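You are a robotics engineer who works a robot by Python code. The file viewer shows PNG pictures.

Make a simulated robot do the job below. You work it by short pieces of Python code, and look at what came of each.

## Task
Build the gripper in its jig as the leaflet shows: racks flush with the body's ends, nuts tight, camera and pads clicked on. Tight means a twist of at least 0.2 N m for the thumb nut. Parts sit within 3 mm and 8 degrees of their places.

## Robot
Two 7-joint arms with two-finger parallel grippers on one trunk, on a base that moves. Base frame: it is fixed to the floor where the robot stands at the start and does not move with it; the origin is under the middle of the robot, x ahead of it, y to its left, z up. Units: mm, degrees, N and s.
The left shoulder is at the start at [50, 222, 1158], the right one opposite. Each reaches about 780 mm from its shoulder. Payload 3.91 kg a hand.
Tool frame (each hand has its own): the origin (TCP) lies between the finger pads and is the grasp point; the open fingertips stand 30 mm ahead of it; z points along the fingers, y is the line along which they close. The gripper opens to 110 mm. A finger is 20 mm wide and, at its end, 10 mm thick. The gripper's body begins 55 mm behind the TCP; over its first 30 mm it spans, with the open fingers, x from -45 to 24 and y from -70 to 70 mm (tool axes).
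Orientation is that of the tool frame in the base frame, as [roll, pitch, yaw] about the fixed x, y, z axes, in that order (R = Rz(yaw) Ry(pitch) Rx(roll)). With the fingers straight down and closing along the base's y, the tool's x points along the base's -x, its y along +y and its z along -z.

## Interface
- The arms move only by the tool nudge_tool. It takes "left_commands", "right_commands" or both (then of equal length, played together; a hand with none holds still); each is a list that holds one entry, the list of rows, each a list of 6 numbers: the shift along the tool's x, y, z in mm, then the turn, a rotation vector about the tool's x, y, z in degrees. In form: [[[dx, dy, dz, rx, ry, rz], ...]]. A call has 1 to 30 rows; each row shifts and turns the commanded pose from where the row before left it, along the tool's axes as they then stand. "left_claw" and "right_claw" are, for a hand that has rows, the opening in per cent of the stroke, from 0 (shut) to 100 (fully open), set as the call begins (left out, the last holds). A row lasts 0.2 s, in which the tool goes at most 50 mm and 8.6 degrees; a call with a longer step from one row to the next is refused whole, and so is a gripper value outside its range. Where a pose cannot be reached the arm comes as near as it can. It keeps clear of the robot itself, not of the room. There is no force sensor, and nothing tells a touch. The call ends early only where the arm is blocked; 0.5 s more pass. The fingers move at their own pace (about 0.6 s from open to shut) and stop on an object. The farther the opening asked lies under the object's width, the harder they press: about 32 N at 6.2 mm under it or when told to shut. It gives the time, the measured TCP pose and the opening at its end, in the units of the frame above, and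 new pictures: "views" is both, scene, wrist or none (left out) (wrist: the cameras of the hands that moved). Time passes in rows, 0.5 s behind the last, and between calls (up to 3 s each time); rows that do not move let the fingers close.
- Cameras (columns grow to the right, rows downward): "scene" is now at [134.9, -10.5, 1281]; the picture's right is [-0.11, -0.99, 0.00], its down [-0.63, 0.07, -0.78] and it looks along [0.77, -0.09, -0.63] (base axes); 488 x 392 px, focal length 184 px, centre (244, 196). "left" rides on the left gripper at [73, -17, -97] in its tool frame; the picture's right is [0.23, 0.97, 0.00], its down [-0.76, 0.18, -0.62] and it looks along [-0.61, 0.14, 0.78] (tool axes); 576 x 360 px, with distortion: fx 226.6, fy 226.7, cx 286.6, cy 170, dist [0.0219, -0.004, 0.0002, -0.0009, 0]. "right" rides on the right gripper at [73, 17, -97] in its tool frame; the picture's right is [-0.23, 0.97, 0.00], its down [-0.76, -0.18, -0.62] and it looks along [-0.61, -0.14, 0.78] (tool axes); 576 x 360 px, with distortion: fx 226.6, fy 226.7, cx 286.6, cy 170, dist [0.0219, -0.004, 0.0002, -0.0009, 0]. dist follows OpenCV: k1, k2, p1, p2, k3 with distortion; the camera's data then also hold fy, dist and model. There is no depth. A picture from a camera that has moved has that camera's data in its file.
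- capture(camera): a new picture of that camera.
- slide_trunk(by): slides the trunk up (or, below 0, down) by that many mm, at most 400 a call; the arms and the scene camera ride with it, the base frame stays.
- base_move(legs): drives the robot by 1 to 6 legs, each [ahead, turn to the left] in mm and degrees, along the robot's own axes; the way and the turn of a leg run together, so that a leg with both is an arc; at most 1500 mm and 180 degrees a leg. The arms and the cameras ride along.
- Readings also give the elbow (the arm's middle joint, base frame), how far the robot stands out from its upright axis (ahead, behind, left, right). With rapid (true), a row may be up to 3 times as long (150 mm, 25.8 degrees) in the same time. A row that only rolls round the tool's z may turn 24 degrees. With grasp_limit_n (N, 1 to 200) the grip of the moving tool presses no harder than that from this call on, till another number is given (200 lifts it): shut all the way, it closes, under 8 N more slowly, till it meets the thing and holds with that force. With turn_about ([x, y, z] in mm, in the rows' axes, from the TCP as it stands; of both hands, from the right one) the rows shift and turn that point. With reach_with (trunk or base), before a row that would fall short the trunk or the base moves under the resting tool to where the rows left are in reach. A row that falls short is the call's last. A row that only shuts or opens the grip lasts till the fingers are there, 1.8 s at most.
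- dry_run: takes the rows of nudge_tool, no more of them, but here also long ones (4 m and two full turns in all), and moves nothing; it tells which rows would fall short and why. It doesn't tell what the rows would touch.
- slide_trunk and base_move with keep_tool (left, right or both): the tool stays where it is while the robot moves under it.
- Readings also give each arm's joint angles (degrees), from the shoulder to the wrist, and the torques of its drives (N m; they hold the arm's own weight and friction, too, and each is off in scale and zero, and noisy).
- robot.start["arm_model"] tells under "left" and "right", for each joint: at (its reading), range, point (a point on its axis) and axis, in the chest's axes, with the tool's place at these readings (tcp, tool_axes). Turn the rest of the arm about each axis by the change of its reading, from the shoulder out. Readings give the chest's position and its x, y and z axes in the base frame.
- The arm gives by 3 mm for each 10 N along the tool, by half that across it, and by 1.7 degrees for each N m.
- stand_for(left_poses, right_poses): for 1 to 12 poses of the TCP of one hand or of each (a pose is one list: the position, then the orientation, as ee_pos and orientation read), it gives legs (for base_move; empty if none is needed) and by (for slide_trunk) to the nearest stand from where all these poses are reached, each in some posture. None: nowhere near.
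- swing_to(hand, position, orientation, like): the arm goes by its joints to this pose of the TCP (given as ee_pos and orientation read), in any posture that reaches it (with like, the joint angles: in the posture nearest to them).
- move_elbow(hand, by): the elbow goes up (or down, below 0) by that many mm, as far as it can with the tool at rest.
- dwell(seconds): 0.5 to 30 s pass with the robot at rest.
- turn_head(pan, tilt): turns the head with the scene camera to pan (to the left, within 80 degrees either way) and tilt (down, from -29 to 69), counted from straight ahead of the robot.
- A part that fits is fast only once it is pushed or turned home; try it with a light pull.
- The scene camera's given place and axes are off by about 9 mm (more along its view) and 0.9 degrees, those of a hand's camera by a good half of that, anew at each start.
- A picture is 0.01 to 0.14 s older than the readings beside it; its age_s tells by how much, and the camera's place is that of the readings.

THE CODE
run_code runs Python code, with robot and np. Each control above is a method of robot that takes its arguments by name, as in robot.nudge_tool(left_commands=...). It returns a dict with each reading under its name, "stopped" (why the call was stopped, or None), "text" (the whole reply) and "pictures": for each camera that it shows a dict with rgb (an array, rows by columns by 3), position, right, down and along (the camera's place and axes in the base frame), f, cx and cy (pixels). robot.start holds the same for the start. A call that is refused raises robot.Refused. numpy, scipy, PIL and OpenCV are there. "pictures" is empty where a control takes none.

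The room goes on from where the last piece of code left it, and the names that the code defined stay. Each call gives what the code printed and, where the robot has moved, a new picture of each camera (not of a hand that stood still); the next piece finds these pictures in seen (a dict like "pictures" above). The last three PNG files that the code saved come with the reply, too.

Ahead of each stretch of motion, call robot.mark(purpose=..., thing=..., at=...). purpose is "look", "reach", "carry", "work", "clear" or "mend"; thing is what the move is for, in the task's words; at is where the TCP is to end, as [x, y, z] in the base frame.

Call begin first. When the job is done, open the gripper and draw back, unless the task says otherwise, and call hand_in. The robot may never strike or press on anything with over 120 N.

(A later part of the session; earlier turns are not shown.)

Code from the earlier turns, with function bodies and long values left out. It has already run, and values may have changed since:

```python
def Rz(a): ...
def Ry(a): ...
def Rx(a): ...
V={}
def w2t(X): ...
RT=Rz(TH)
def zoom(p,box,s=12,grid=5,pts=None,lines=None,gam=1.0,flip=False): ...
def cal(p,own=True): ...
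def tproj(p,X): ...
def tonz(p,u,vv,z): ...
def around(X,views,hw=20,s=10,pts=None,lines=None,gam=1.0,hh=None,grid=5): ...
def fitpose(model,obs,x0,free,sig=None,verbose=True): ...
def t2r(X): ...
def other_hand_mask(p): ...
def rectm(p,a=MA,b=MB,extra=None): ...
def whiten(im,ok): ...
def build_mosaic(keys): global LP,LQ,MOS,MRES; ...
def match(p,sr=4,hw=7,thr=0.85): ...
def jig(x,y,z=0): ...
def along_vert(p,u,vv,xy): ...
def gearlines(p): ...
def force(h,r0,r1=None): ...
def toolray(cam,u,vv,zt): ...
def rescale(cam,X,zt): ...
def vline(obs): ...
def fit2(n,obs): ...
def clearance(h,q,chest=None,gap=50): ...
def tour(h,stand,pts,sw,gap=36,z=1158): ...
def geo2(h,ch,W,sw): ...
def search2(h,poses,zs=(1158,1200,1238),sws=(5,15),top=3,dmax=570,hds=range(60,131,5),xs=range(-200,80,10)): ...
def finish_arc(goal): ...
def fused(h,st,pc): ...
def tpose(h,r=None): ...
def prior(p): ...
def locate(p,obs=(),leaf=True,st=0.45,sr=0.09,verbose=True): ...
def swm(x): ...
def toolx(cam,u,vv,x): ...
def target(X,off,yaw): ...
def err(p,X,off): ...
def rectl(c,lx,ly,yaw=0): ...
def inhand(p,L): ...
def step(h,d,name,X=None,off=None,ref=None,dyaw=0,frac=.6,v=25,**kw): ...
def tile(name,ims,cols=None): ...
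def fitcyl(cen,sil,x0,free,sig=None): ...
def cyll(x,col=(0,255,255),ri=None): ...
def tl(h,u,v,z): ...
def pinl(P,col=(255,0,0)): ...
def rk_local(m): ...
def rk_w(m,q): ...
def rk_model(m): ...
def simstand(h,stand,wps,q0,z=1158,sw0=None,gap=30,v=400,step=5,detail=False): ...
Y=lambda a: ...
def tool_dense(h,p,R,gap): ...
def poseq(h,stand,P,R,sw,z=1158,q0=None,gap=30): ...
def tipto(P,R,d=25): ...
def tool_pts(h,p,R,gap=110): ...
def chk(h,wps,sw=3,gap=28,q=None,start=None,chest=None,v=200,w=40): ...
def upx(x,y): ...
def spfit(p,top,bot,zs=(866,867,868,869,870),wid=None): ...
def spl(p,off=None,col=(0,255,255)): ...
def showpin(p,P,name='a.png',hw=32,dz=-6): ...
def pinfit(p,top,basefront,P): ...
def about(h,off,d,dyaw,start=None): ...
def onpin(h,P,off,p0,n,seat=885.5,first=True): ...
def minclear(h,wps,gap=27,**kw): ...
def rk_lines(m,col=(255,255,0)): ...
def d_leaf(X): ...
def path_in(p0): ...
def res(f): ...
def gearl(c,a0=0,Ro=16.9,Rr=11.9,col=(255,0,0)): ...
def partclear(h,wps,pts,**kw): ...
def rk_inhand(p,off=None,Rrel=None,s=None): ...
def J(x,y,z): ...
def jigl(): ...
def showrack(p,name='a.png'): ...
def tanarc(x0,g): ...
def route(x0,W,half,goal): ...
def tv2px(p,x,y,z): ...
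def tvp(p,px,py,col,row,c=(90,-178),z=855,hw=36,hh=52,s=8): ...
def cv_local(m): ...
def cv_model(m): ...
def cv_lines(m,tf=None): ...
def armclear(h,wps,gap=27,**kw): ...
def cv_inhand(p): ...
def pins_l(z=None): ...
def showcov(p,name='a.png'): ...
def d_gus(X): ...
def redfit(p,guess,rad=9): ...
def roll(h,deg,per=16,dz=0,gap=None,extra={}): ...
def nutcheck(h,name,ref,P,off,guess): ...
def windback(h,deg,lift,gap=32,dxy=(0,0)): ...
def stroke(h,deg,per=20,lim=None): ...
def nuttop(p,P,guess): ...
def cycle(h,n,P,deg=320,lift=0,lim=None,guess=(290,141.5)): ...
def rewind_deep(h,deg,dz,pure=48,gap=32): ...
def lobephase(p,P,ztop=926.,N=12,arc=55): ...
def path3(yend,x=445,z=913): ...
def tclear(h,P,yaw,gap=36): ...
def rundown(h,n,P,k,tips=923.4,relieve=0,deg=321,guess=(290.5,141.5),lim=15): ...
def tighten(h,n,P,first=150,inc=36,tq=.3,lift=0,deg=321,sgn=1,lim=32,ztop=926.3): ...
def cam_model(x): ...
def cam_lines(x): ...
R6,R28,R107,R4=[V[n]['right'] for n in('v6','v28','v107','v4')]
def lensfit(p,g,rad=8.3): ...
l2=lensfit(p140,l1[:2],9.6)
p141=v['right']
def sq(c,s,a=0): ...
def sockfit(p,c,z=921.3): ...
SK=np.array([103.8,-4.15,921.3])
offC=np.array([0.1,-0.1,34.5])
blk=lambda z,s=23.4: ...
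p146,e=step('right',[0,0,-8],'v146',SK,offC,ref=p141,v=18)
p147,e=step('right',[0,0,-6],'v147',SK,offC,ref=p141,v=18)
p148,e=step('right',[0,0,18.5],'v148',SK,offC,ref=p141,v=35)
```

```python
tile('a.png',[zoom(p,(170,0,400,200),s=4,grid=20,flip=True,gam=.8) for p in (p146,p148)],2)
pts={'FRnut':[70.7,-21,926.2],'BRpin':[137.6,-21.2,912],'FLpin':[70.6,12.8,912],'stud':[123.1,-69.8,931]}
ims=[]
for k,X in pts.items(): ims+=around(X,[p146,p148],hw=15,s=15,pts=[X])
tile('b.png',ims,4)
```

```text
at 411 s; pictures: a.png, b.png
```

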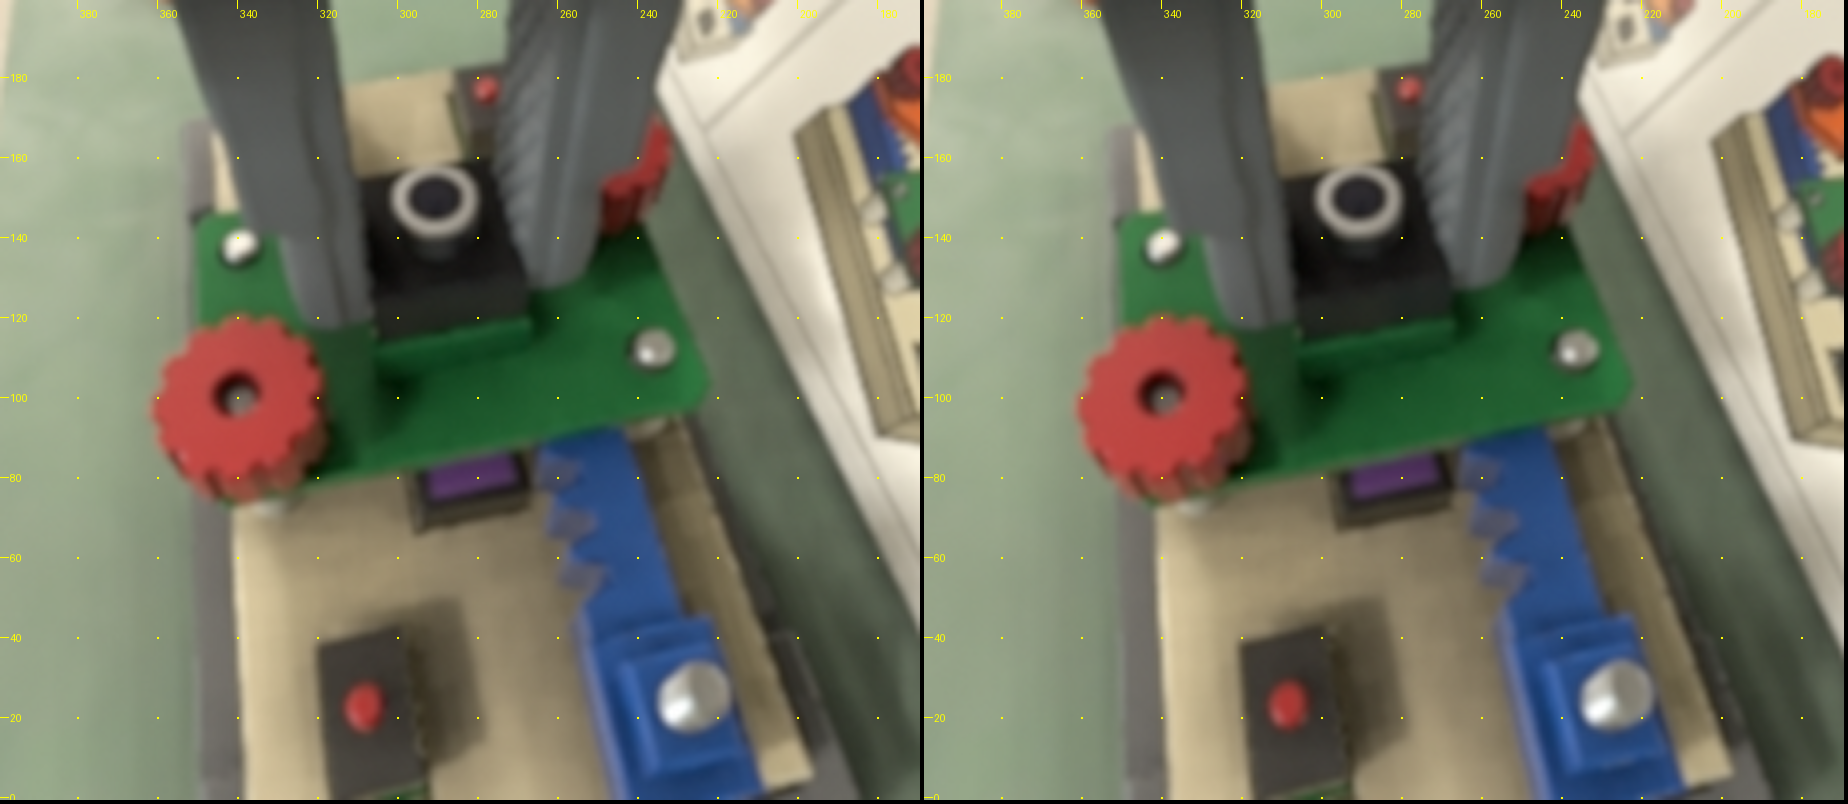

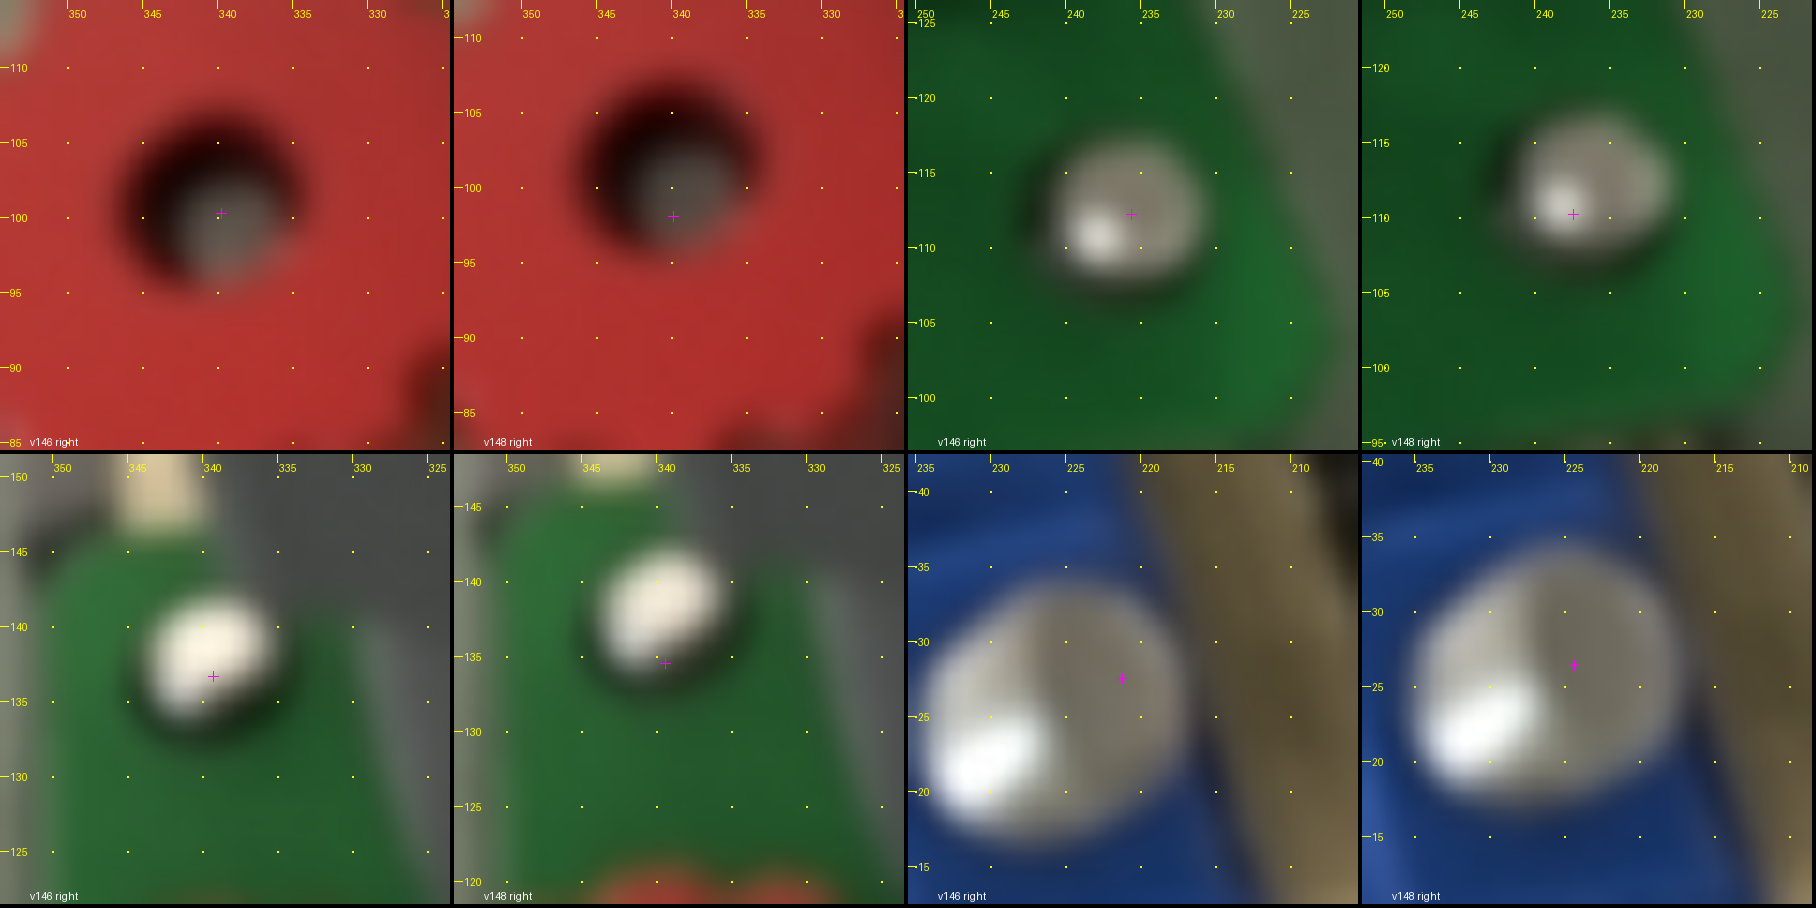

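```python
p149,e=step('right',[-.6,0,-8],'v149',SK,offC,ref=p141,v=18)
ims=[]
for k,X in pts.items(): ims+=around(X,[p146,p149],hw=15,s=15,pts=[X])
tile('b.png',ims,4)
```

```text
right [104.63, -3.36, 956.52] read [104.6  -5.1 956.1] yaw 89.83 z-axis [-0.54, 0.16] gap 22.8 
   q [80.5, 34.9, -73.2, 62.5, -102.0, 96.0, -141.6] tq [14.2, -0.76, 4.43, 1.32, 0.24, -0.27, 0.08] elb [ 268.2 -237.7 1118.1]
t 411.7 stopped None base [ -34.1 -617.7] 102.7 chest [ -34.6 -618.6 1155.5]
('v149', 'right') n 65 corr [-0.9 -0.5  1.1] rms 0.17 pts [] tool [103.69, -3.89, 957.63]
part at [103.51, -3.89, 923.13] yaw 89.87 error [0.29, -0.26, -1.83]
force ([2.2, 0.6, 2.7], 0.14)
at 412 s; pictures: scene, right, b.png
```

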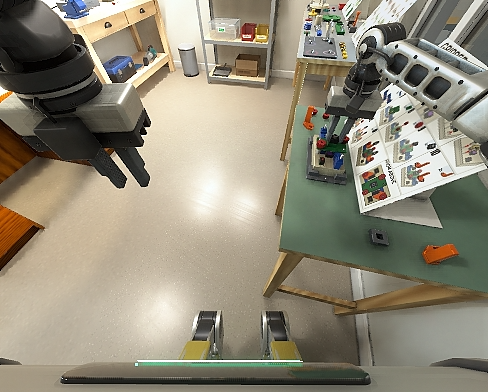

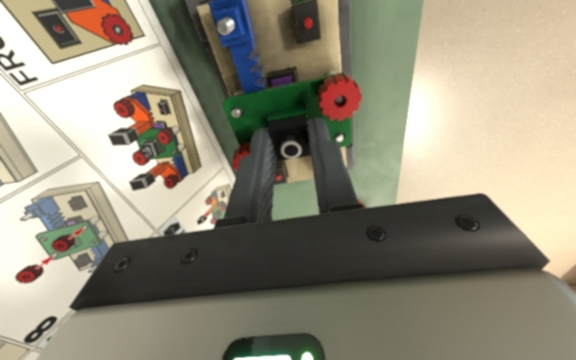

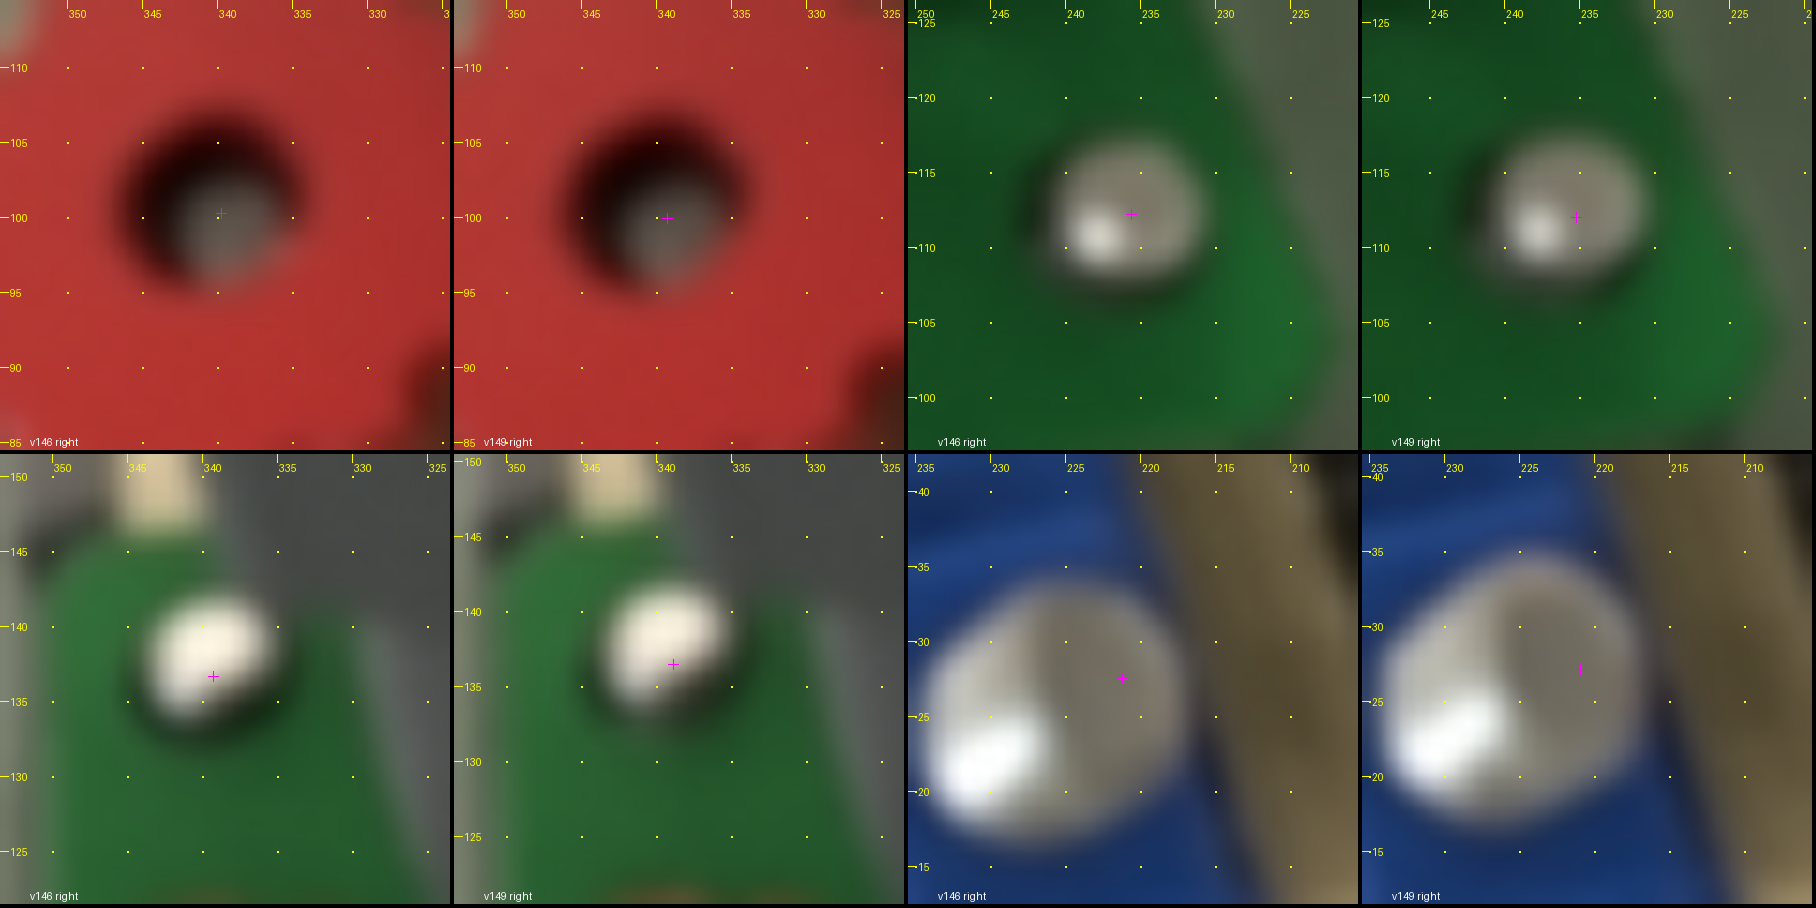

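```python
g=lambda n,c='right':V['v%s'%n][c]
tile('a.png',around([322,-280,885],[g(138),g(139)],hw=68,s=7,gam=1.1,hh=60)+around([322,-280,885],[g(4),g(71,'left')],hw=40,s=12,gam=1.1,hh=35),2)
F1=np.array([58,185,875.])
cand=[]
for n,d in V.items():
    for c,p in d.items():
        try:
            q=cal(p); o=w2t(q['position']); uv=tproj(p,F1)[0]; dd=np.linalg.norm(o-F1); al=(RT.T@np.array(q['along']))@(F1-o)
            if al>0.55*dd and 10<uv[0]<p['rgb'].shape[1]-10 and 10<uv[1]<(380 if c=='scene' else 200): cand.append((round(dd),n,c,np.round(uv).tolist(),np.round(o).tolist()))
        except Exception as ex: pass
cand.sort()
for c in cand[:40]: print(c)
```

```text
(236, 'v63', 'left', [565.0, 24.0], [-36.0, 44.0, 1039.0])
(262, 'v10', 'left', [258.0, 29.0], [31.0, 213.0, 1134.0])
(262, 'v11', 'left', [259.0, 29.0], [31.0, 213.0, 1134.0])
(262, 'v12', 'left', [259.0, 29.0], [31.0, 213.0, 1135.0])
(262, 'v6', 'left', [259.0, 29.0], [30.0, 213.0, 1134.0])
(262, 'v9', 'left', [259.0, 29.0], [31.0, 213.0, 1135.0])
(263, 'v13', 'left', [259.0, 29.0], [31.0, 213.0, 1135.0])
(277, 'v25', 'left', [500.0, 179.0], [31.0, -43.0, 1029.0])
(279, 'v107', 'right', [561.0, 88.0], [-4.0, -23.0, 1050.0])
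(279, 'v20', 'left', [497.0, 168.0], [36.0, -41.0, 1037.0])
(280, 'v21', 'left', [497.0, 169.0], [35.0, -41.0, 1038.0])
(280, 'v22', 'left', [497.0, 170.0], [35.0, -41.0, 1038.0])
(280, 'v23', 'left', [496.0, 171.0], [33.0, -42.0, 1037.0])
(280, 'v24', 'left', [494.0, 174.0], [31.0, -44.0, 1035.0])
(282, 'v70', 'left', [519.0, 183.0], [-4.0, -45.0, 1025.0])
(286, 'v120', 'right', [21.0, 13.0], [143.0, 6.0, 1081.0])
(299, 'v15', 'left', [276.0, 139.0], [49.0, 335.0, 1133.0])
(299, 'v69', 'left', [494.0, 161.0], [-3.0, -46.0, 1055.0])
(305, 'v68', 'left', [489.0, 158.0], [-4.0, -47.0, 1063.0])
(306, 'v67', 'left', [481.0, 154.0], [-4.0, -43.0, 1069.0])
(309, 'v71', 'left', [481.0, 150.0], [-3.0, -44.0, 1074.0])
(318, 'v48', 'left', [219.0, 30.0], [-5.0, 246.0, 1180.0])
(320, 'v19', 'left', [454.0, 135.0], [33.0, -41.0, 1100.0])
(328, 'v26', 'left', [225.0, 77.0], [-58.0, 214.0, 1181.0])
(395, 'v0', 'left', [244.0, 129.0], [-133.0, 233.0, 1218.0])
(403, 'v14', 'right', [309.0, 177.0], [98.0, 447.0, 1178.0])
(447, 'v15', 'right', [29.0, 68.0], [-266.0, 138.0, 1179.0])
(458, 'v4', 'scene', [154.0, 249.0], [-80.0, -11.0, 1265.0])
(458, 'v5', 'scene', [154.0, 249.0], [-80.0, -12.0, 1265.0])
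(458, 'v9', 'scene', [154.0, 249.0], [-80.0, -12.0, 1265.0])
(459, 'v3', 'scene', [154.0, 249.0], [-80.0, -11.0, 1266.0])
(460, 'v13', 'scene', [154.0, 249.0], [-80.0, -11.0, 1268.0])
(460, 'v6', 'scene', [154.0, 249.0], [-80.0, -11.0, 1268.0])
(461, 'v7', 'scene', [154.0, 249.0], [-80.0, -12.0, 1268.0])
(485, 'v14', 'scene', [426.0, 372.0], [-223.0, 242.0, 1266.0])
(502, 'v49', 'scene', [185.0, 197.0], [-113.0, 452.0, 1264.0])
(502, 'v52', 'scene', [185.0, 197.0], [-113.0, 452.0, 1265.0])
(503, 'v56', 'scene', [185.0, 197.0], [-113.0, 452.0, 1266.0])
(503, 'v64', 'scene', [185.0, 197.0], [-113.0, 452.0, 1265.0])
(504, 'v48', 'scene', [185.0, 197.0], [-112.0, 452.0, 1267.0])
at 412 s; pictures: a.png
```

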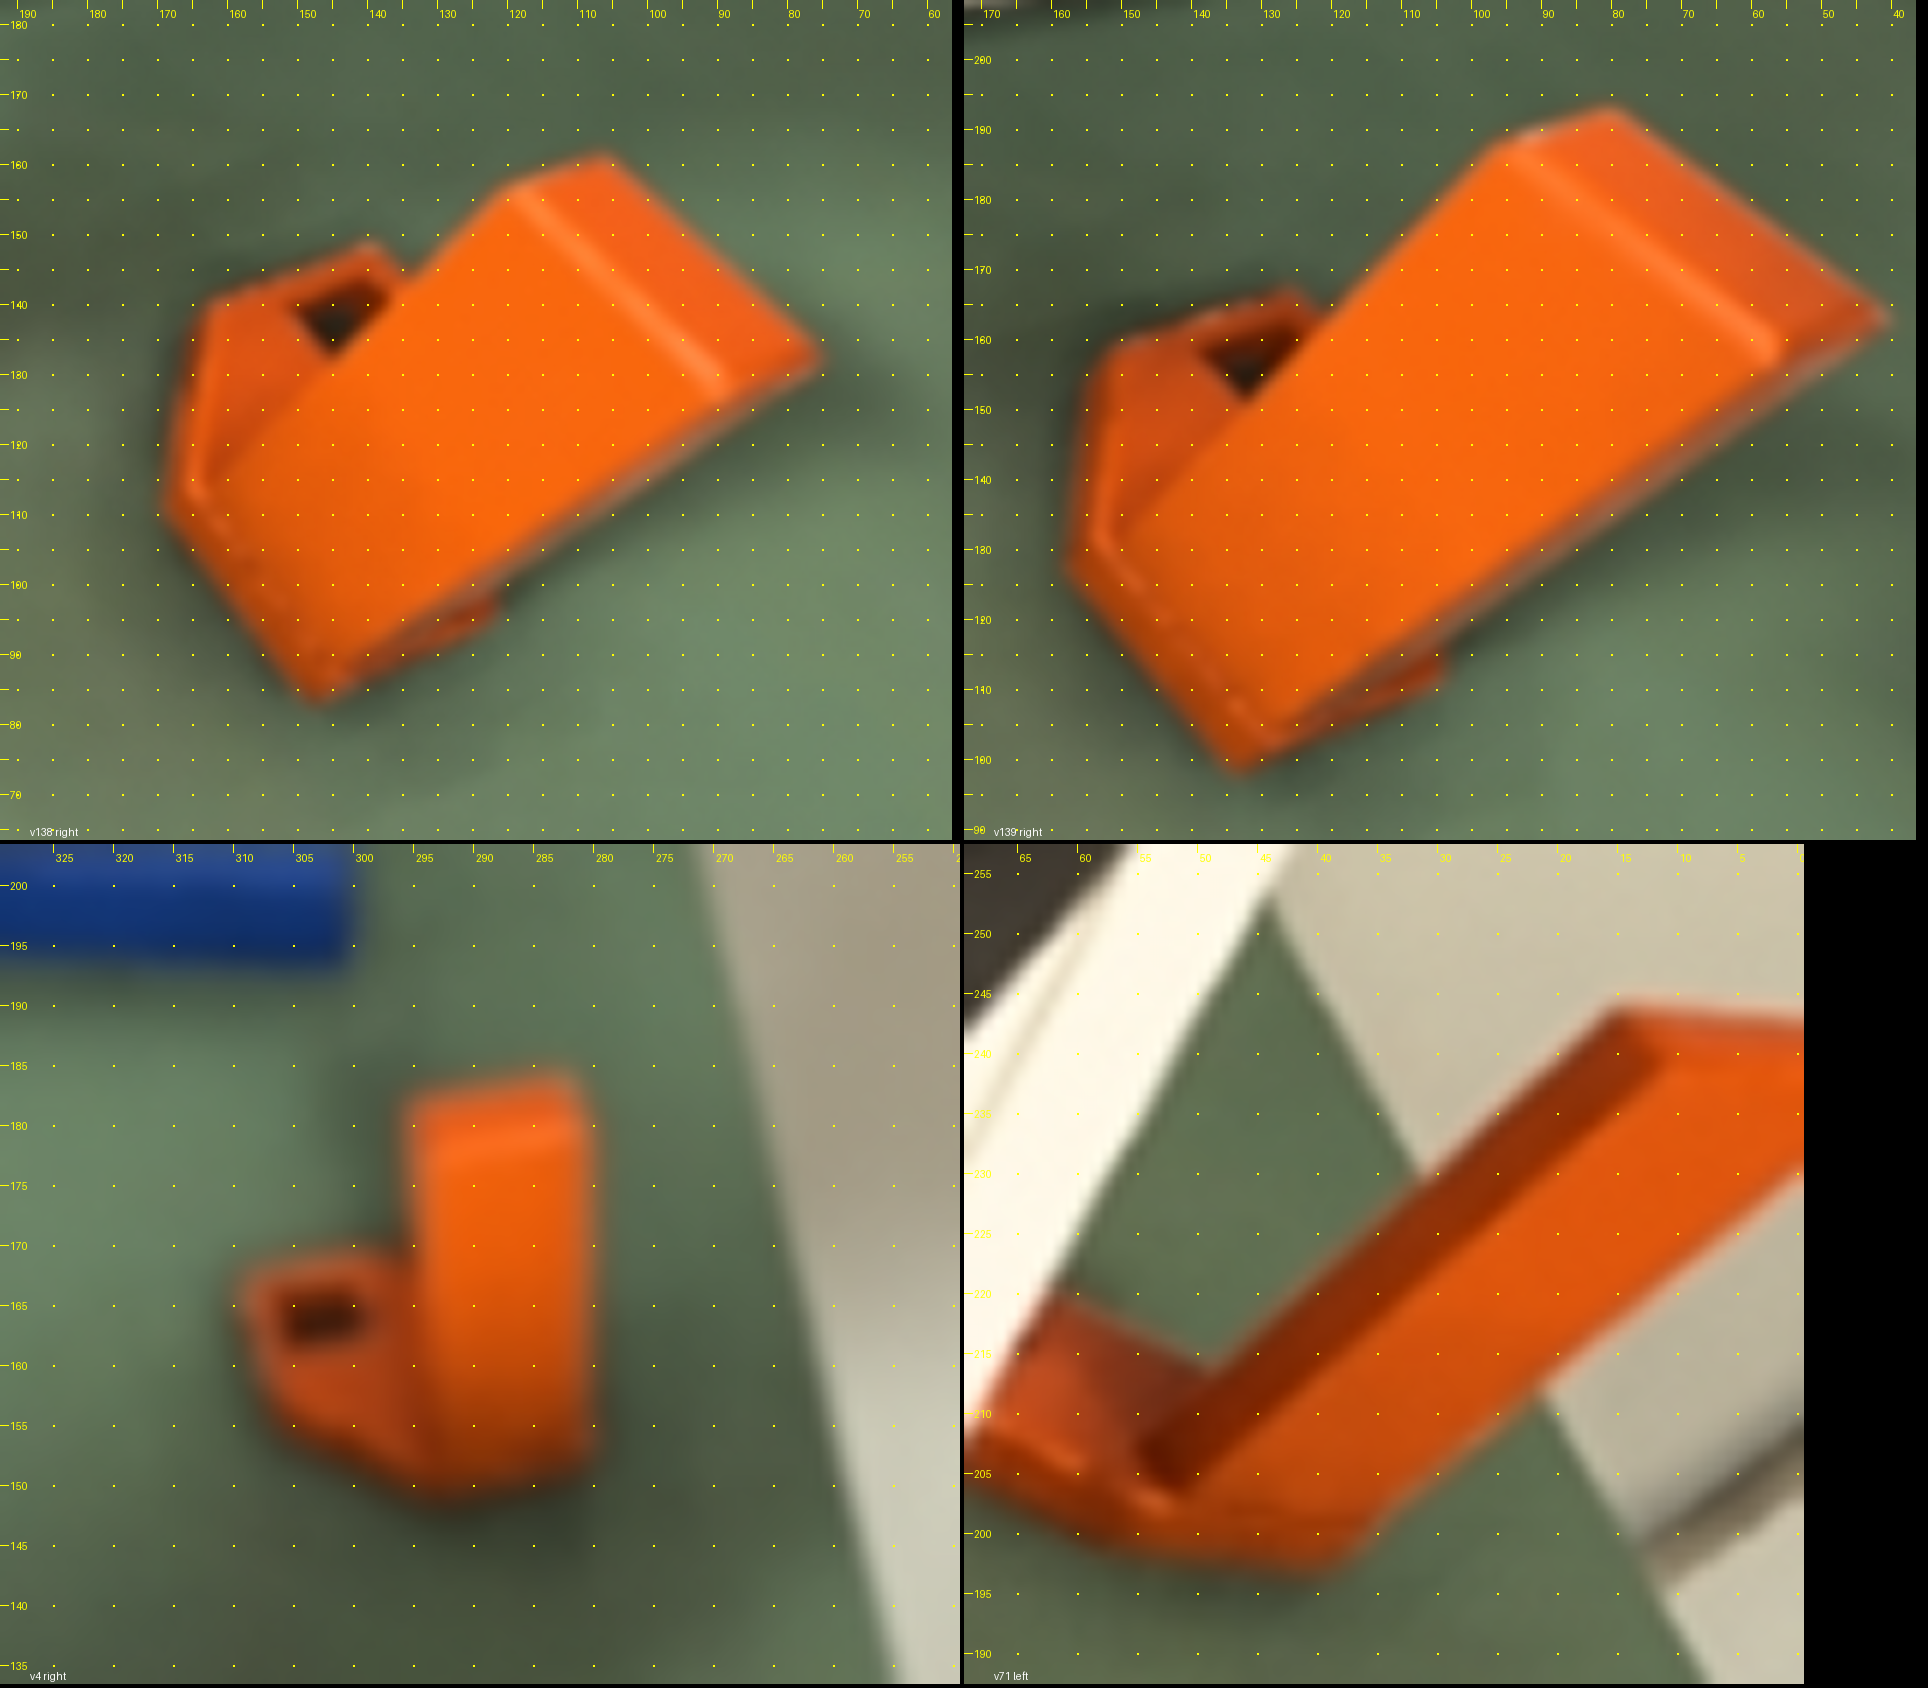

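```python
Fc=[55,195,880]
tile('a.png',around(Fc,[g(10,'left'),g(15,'left'),g(48,'left'),g(67,'left'),g(19,'left'),g(108)],hw=45,s=7,gam=1.1,hh=45),3)
tile('b.png',around([50,175,860],[g(10,'left'),g(119),g(107),g(25,'left')],hw=42,s=10,gam=1.1,hh=36),2)
```

```text
at 412 s; pictures: a.png, b.png
```

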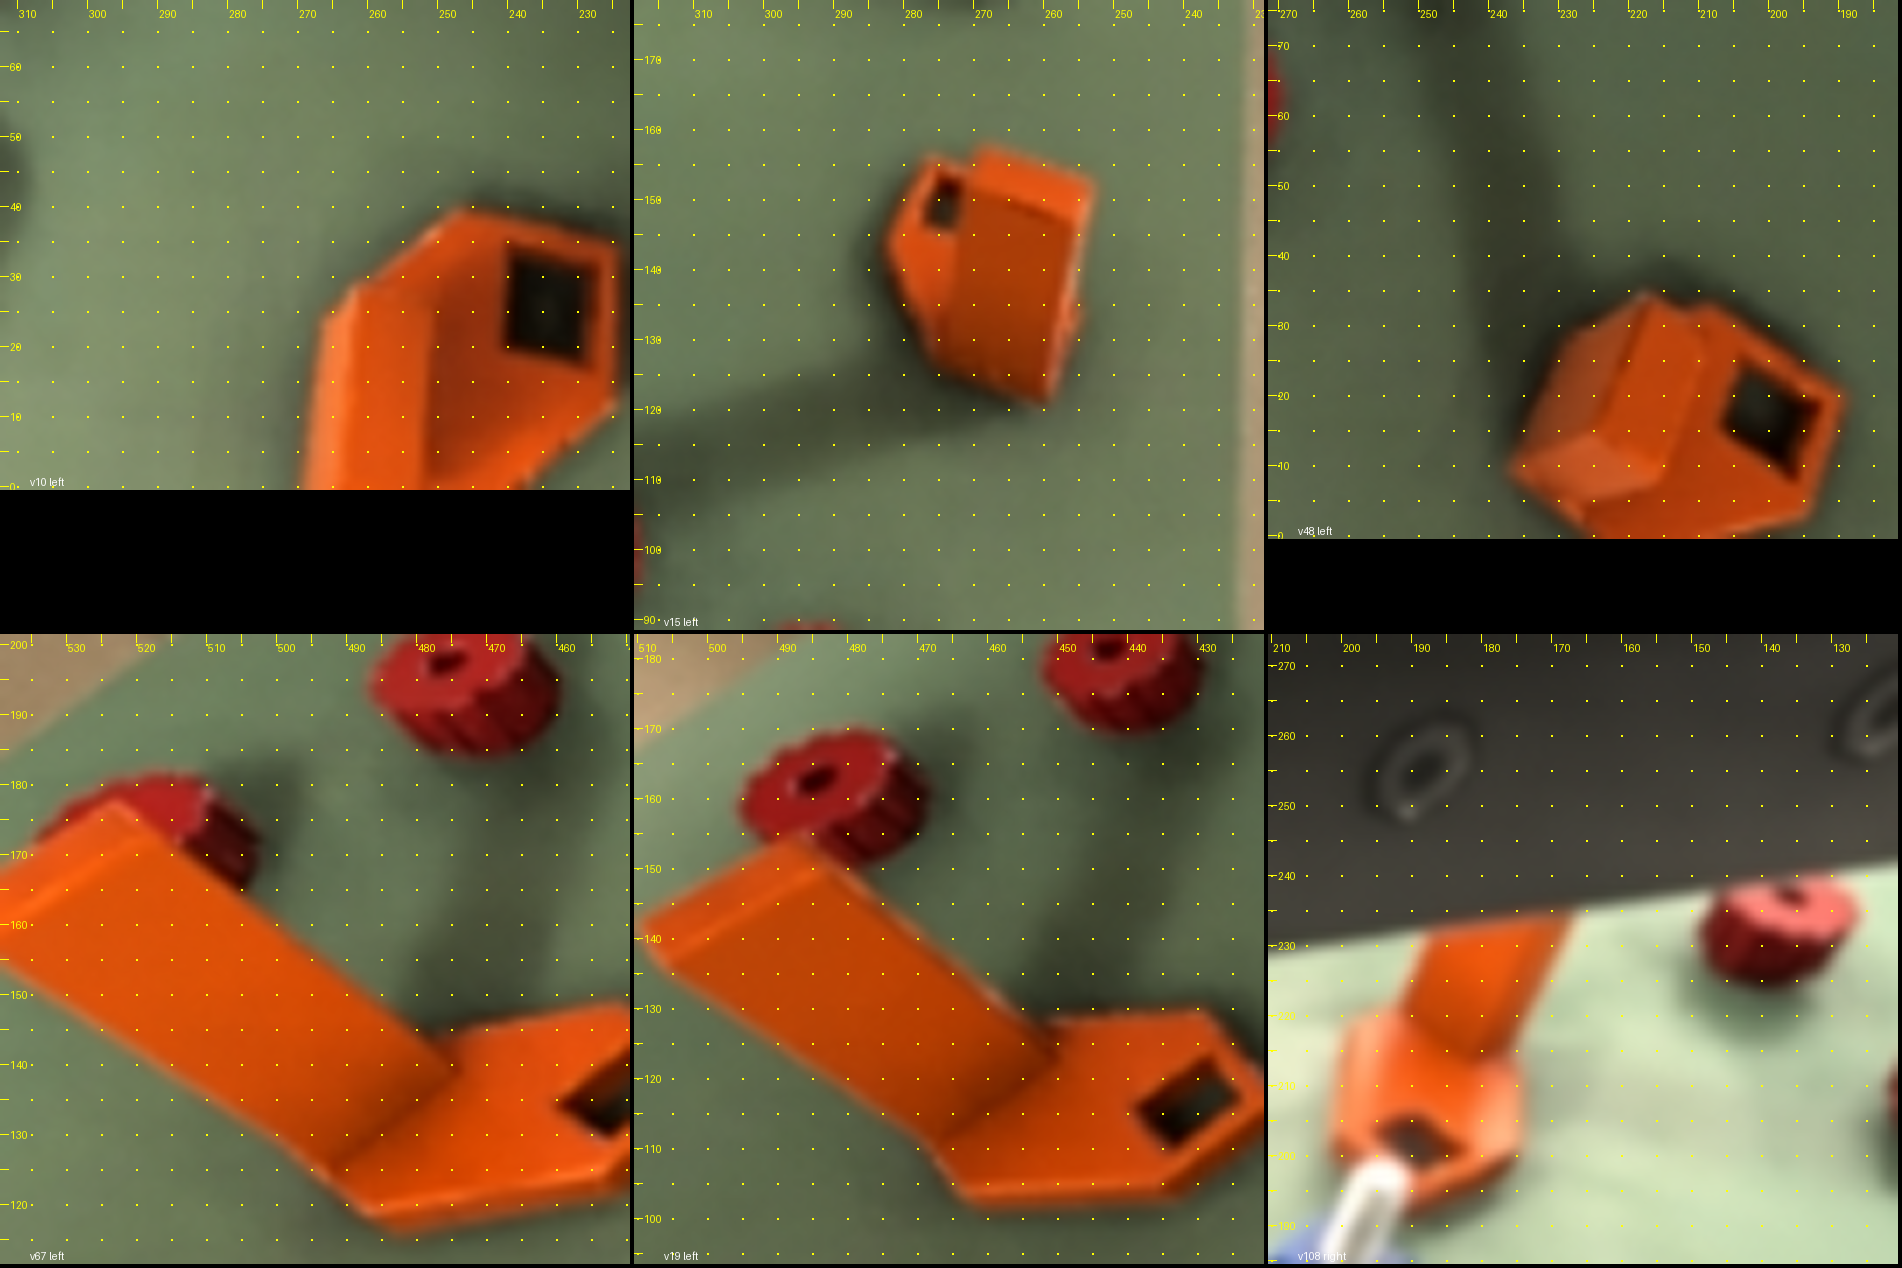

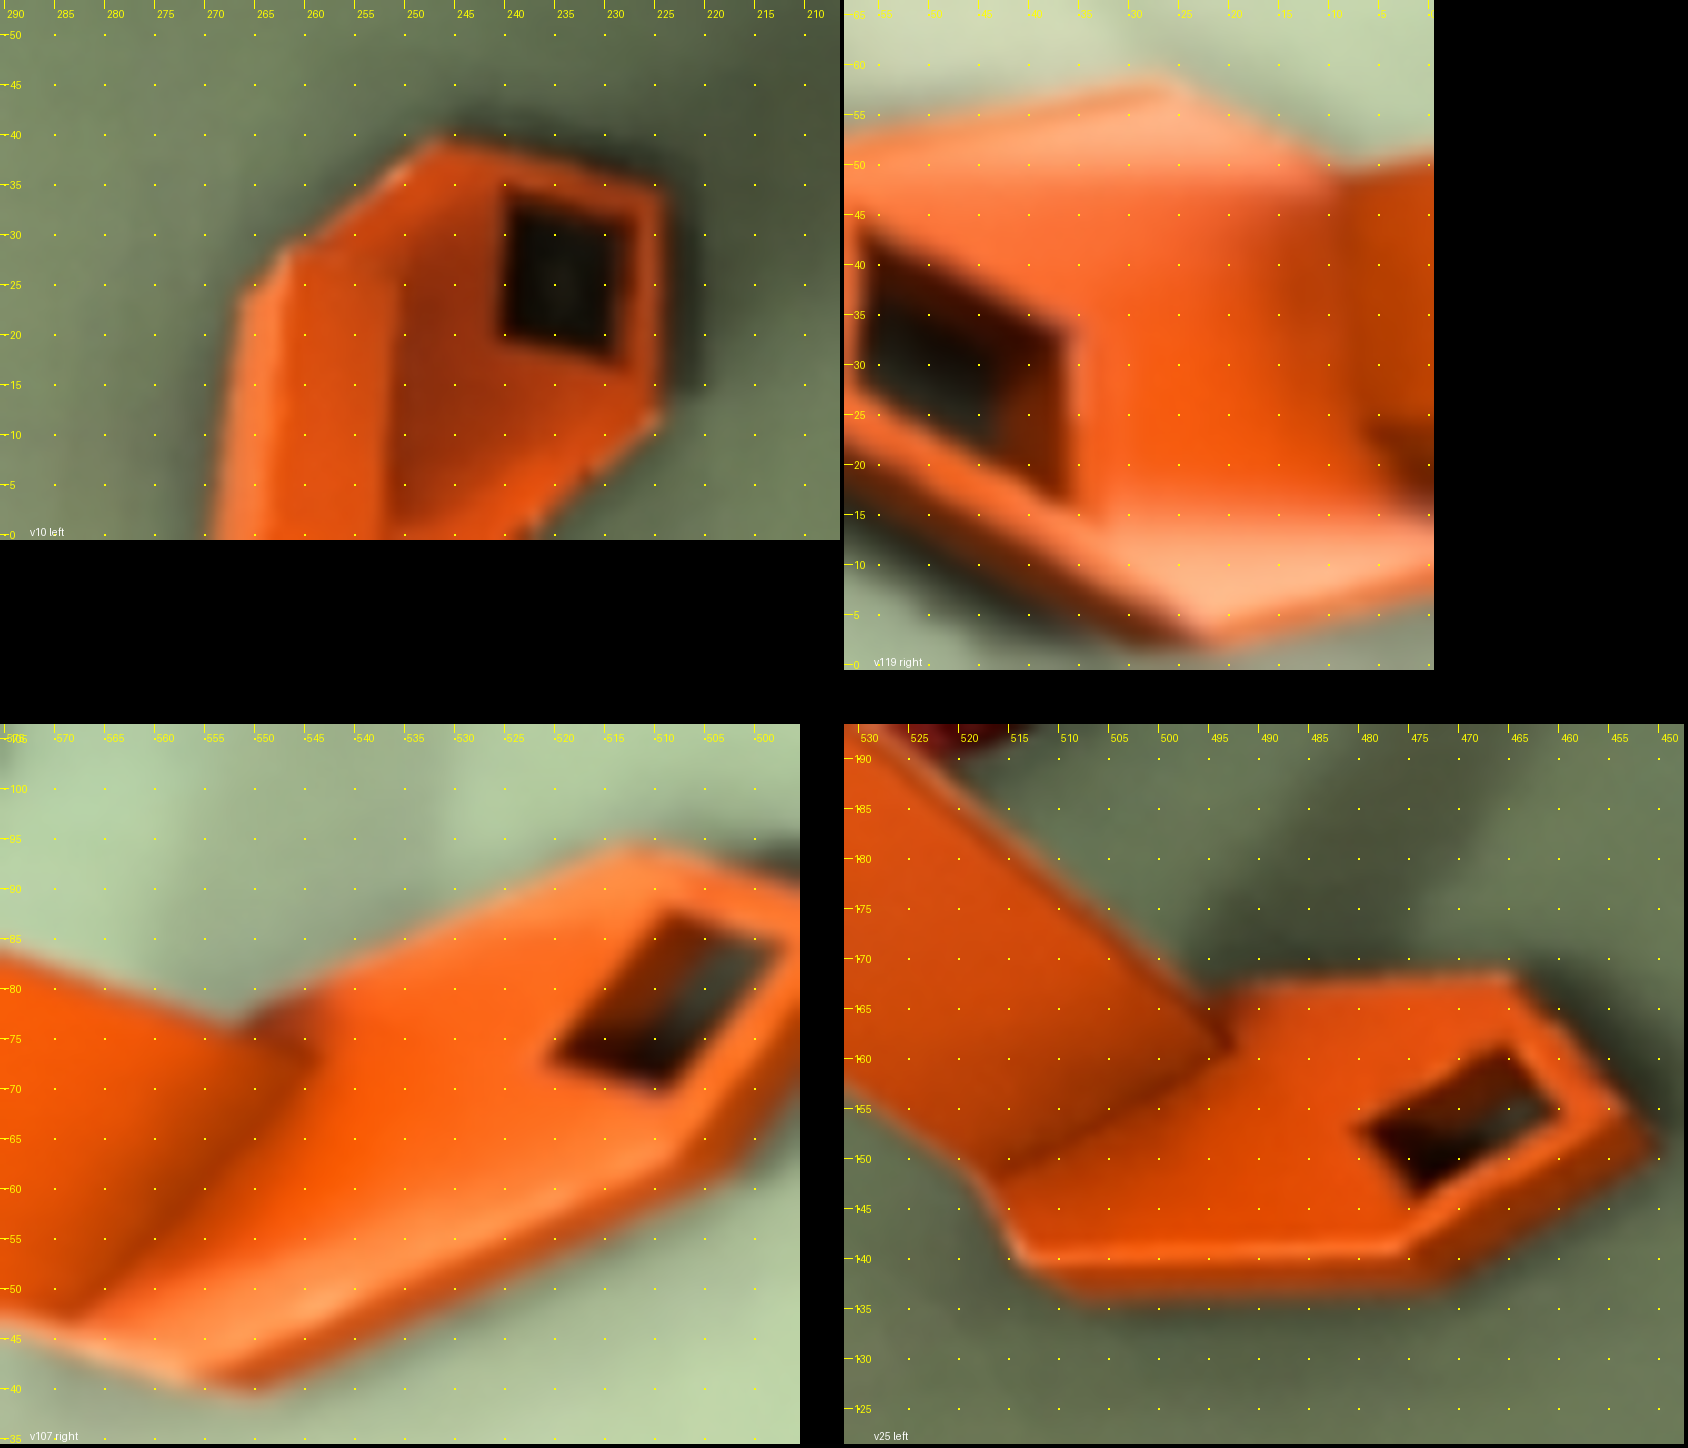

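```python
L25,L10,L48,L19,L15=[g(n,'left') for n in(25,10,48,19,15)]
for p,ps,z in ((L25,[(481,153),(465,161.5),(459.5,154),(474.5,145.5),(453.5,155),(465,168.5),(476.5,141.5),(513,140.5),(492,160.5),(518,148)],857),
 (R107,[(508.5,88),(496.5,84.5),(509,69.3),(521,73),(511,94.5),(508.5,63.5),(556,41.5),(543.5,73),(568.5,46.7)],857),
 (L10,[(240,34.5),(226.8,31.5),(227.5,16.3),(240.8,19.7),(247,40),(224,34.5),(224.3,11.3)],857),
 (L48,[(204,25.5),(192.3,19),(196,7.7),(207.3,15),(208.5,33),(189,21),(194.5,3)],857),(L48,[(217.5,34.5),(209,29.5),(216,8),(225.5,14)],915),
 (L19,[(439,115.7),(428,123),(423.7,117),(433.5,110),(450,123),(467.5,110.7),(429.5,130),(434.5,105),(463.5,104)],857),(L19,[(488,155),(483.5,150),(505.5,136),(510.5,141.5)],915)):
    print(p['name'],z,[np.round(tonz(p,u,v_,z)[:2],1).tolist() for u,v_ in ps])
for p,ps,z in ((g(138),[(151.5,139.5),(141,143.5),(139,149),(162.5,140),(164.5,113),(122,97)],857),(g(138),[(119,157),(106,161.5),(75,133),(89,126.5)],915),(g(4),[(295,182),(282,184.5),(280.5,180),(294,177)],915),(g(4),[(306.5,165.5),(300,166.7),(299,162.5),(305.5,161.3)],857)):
    print(p['name'],z,[np.round(tonz(p,u,v_,z)[:2],1).tolist() for u,v_ in ps])
```

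```text
v25 857 [[50.7, 166.6], [63.6, 162.7], [60.4, 150.8], [48.3, 154.2], [63.7, 147.0], [69.0, 170.1], [44.9, 151.9], [29.6, 178.2], [51.2, 183.2], [32.1, 189.8]]
v107 857 [[64.1, 162.9], [61.1, 151.3], [49.3, 154.2], [52.2, 165.4], [69.6, 168.4], [45.0, 151.1], [30.1, 176.6], [52.3, 183.2], [33.6, 188.4]]
v10 857 [[64.3, 163.1], [61.2, 149.8], [48.3, 153.1], [51.5, 166.0], [69.5, 169.7], [63.8, 146.3], [44.2, 150.7]]
v48 857 [[63.0, 163.7], [61.4, 149.9], [48.8, 152.9], [51.1, 166.0], [68.9, 169.8], [64.8, 146.5], [44.9, 150.8]]
v48 915 [[53.7, 192.0], [52.4, 183.4], [32.6, 187.2], [34.0, 196.4]]
v19 857 [[51.1, 165.6], [63.3, 162.0], [60.3, 151.6], [49.2, 154.5], [51.5, 184.5], [32.4, 188.6], [68.9, 171.0], [44.7, 150.6], [29.3, 177.7]]
v19 915 [[53.2, 192.6], [51.5, 183.3], [32.6, 186.5], [34.0, 196.3]]
v138 857 [[334.2, -253.5], [344.9, -251.8], [349.9, -247.3], [325.7, -251.3], [311.2, -272.5], [334.3, -289.9]]
v138 915 [[311.7, -273.3], [320.8, -272.1], [323.4, -291.3], [313.7, -293.1]]
v4 915 [[319.8, -272.8], [322.9, -292.3], [313.1, -293.3], [309.3, -273.4]]
v4 857 [[343.1, -252.5], [344.6, -263.7], [334.7, -264.8], [333.3, -253.7]]
at 412 s; pictures: none, as the robot has not moved
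```

```python
FG=dict(h=6.4,t=6.2,ux=-19.7,uy=27.8,wx=10,wy=4.8,H=64.5,p=10,q=10,b=14,e=13,m=.5)
def fg_local(x):
    h,t,ux,uy,wx,wy,H,p,q,m=[x[k] for k in('h','t','ux','uy','wx','wy','H','p','q','m')]; M={}
    for nm,(i,j) in dict(pp=(1,1),pm=(1,-1),mm=(-1,-1),mp=(-1,1)).items():
        M['h'+nm]=[i*h,j*h,t]; M['hb'+nm]=[i*h,j*h,0]; M['u'+nm]=[ux+i*wx,uy+j*wy,H]; M['b'+nm]=[ux+i*wx,uy+j*wy,t]
    for nm,xy in dict(A=(p,-q),B=(p,x['b']),C=(ux+wx+m,uy+wy+m),D=(ux-wx-m,uy+wy+m),E=(ux-wx-m,x['e']),F=(-p,-q)).items(): M[nm]=[*xy,t]; M[nm+'0']=[*xy,0]
    return {k:np.array(v,float) for k,v in M.items()}
def fg_model(x,k=''):
    R=Rz(x['a'+k])@Ry(x.get('ry',0))@Rx(x.get('rx',0)); c=np.array([x['x'+k],x['y'+k],x.get('z',850.8)]); return {n:c+R@v for n,v in fg_local(x).items()}
def fg_both(x): return {**{n+'1':v for n,v in fg_model(x,'1').items()},**{n+'2':v for n,v in fg_model(x,'2').items()}}
def fg_lines(M):
    o=['pp','pm','mm','mp','pp']; L=[([M[k+n] for n in o],col) for k,col in(('h',(255,255,255)),('hb',(0,255,0)),('u',(0,255,255)),('b',(0,255,255)))]
    return L+[([M[n+s] for n in 'ABCDEFA'],col) for s,col in(('',(0,0,255)),('0',(0,255,0)))]+[([M['u'+n],M['b'+n]],(0,255,255)) for n in o[:4]]
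def O(p,k,**kw): return [(p,n+k,*uv) for n,uv in kw.items()]
obs=O(L25,'1',hmp=(481,153),hpp=(465,161.5),hpm=(459.5,154),hmm=(474.5,145.5),A=(453.5,155),B=(465,168.5),F=(476.5,141.5),E=(513,140.5),bpm=(492,160.5),bmm=(518,148),A0=(449.7,151),E0=(508,136))
obs+=O(R107,'1',hpp=(508.5,88),hpm=(496.5,84.5),hmm=(509,69.3),hmp=(521,73),B=(511,94.5),F=(508.5,63.5),E=(556,41.5),bpm=(543.5,73),bmm=(568.5,46.7),E0=(549,39.3),F0=(502,61.5))
obs+=O(L10,'1',hpp=(240,34.5),hpm=(226.8,31.5),hmm=(227.5,16.3),hmp=(240.8,19.7),B=(247,40),A=(224,34.5),F=(224.3,11.3))
obs+=O(L48,'1',hpp=(204,25.5),hpm=(192.3,19),hmm=(196,7.7),hmp=(207.3,15),B=(208.5,33),A=(189,21),F=(194.5,3),upp=(217.5,34.5),upm=(209,29.5),umm=(216,8),ump=(225.5,14))
obs+=O(L19,'1',hmp=(439,115.7),hpp=(428,123),hpm=(423.7,117),hmm=(433.5,110),bpm=(450,123),bmm=(467.5,110.7),B=(429.5,130),F=(434.5,105),E=(463.5,104),upp=(488,155),upm=(483.5,150),umm=(505.5,136),ump=(510.5,141.5))
obs+=O(g(138),'2',hpp=(151.5,139.5),hpm=(141,143.5),A=(139,149),B=(162.5,140),C=(164.5,113),C0=(169,110),D0=(147.5,82.5),upp=(119,157),upm=(106,161.5),umm=(75,133),ump=(89,126.5))
obs+=O(g(4),'2',upm=(295,182),umm=(282,184.5),ump=(280.5,180),upp=(294,177),hpm=(306.5,165.5),hmm=(300,166.7),hmp=(299,162.5),hpp=(305.5,161.3))
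x0=dict(FG,x1=56.2,y1=158.3,a1=-12.5,x2=339,y2=-258.6,a2=101)
FX=fitpose(fg_both,obs,x0,list(x0))
tile('a.png',around([322,-280,885],[g(138),g(139)],hw=68,s=7,gam=1.1,hh=60,lines=fg_lines(fg_model(FX,'2')))+around(Fc,[L48,L19],hw=60,s=8,hh=45,lines=fg_lines(fg_model(FX,'1'))),2)
```

```text
{'h': '6.21+-0.04', 't': '6.52+-0.07', 'ux': '-19.90+-0.10', 'uy': '27.53+-0.12', 'wx': '9.83+-0.04', 'wy': '4.45+-0.06', 'H': '64.44+-0.11', 'p': '9.79+-0.06', 'q': '9.84+-0.12', 'b': '13.73+-0.15', 'e': '11.99+-0.19', 'm': '0.65+-0.08', 'x1': '56.34+-0.04', 'y1': '158.24+-0.07', 'a1': '-13.01+-0.19', 'x2': '340.96+-0.13', 'y2': '-258.63+-0.10', 'a2': '99.12+-0.22'} res [-1.5  0.6  0.2  0.5 -0.3  0.7 -0.8  0.4 -0.2 -0.1 -0.3 -0.  -0.2 -0.6 -0.5 -0.7 -0.4  0.5 -1.9 -0.5 -0.4 -0.  -1.3  0.   0.5 -0.3 -0.3 -0.  -0.2 -0.4  1.
 -0.5  2.  -0.6  0.2 -0.4  1.3 -0.9  0.6 -0.7  0.2 -1.4  0.4 -0.3  0.6 -0.5 -0.3 -0.5  0.9 -0.3  0.6  0.7 -0.3  0.3 -0.4 -0.5  0.1 -0.1  0.2  0.5 -0.8  0.4
  0.7 -0.   0.6  0.4 -0.4  0.5 -0.4 -0.1 -0.  -1.1 -0.  -0.3 -0.4 -0.1 -0.4 -1.   0.2  0.1 -0.5  0.5 -0.2  0.6  0.3  0.8 -0.9  0.4 -0.1 -0.5 -0.9 -0.3 -0.7
 -0.2 -0.9 -0.3  0.4  0.1 -0.5 -0.2 -0.9  0.2 -0.2  0.2  0.9  0.5 -0.6  0.5  0.3  0.2 -1.2  0.8  0.5 -0.1 -0.2  0.4  0.6 -0.7 -0.4 -1.4  1.4  0.4  0.5 -0.4
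  1.2 -0.3 -0.1 -0.5 -1.   0.4  0.4  0.1  0.5  0.1  0.3  0.6 -0.1  1.   0.7  1.4  0.1  1.6 -0.5  0.7  0.2  0.4]
at 412 s; pictures: a.png
```

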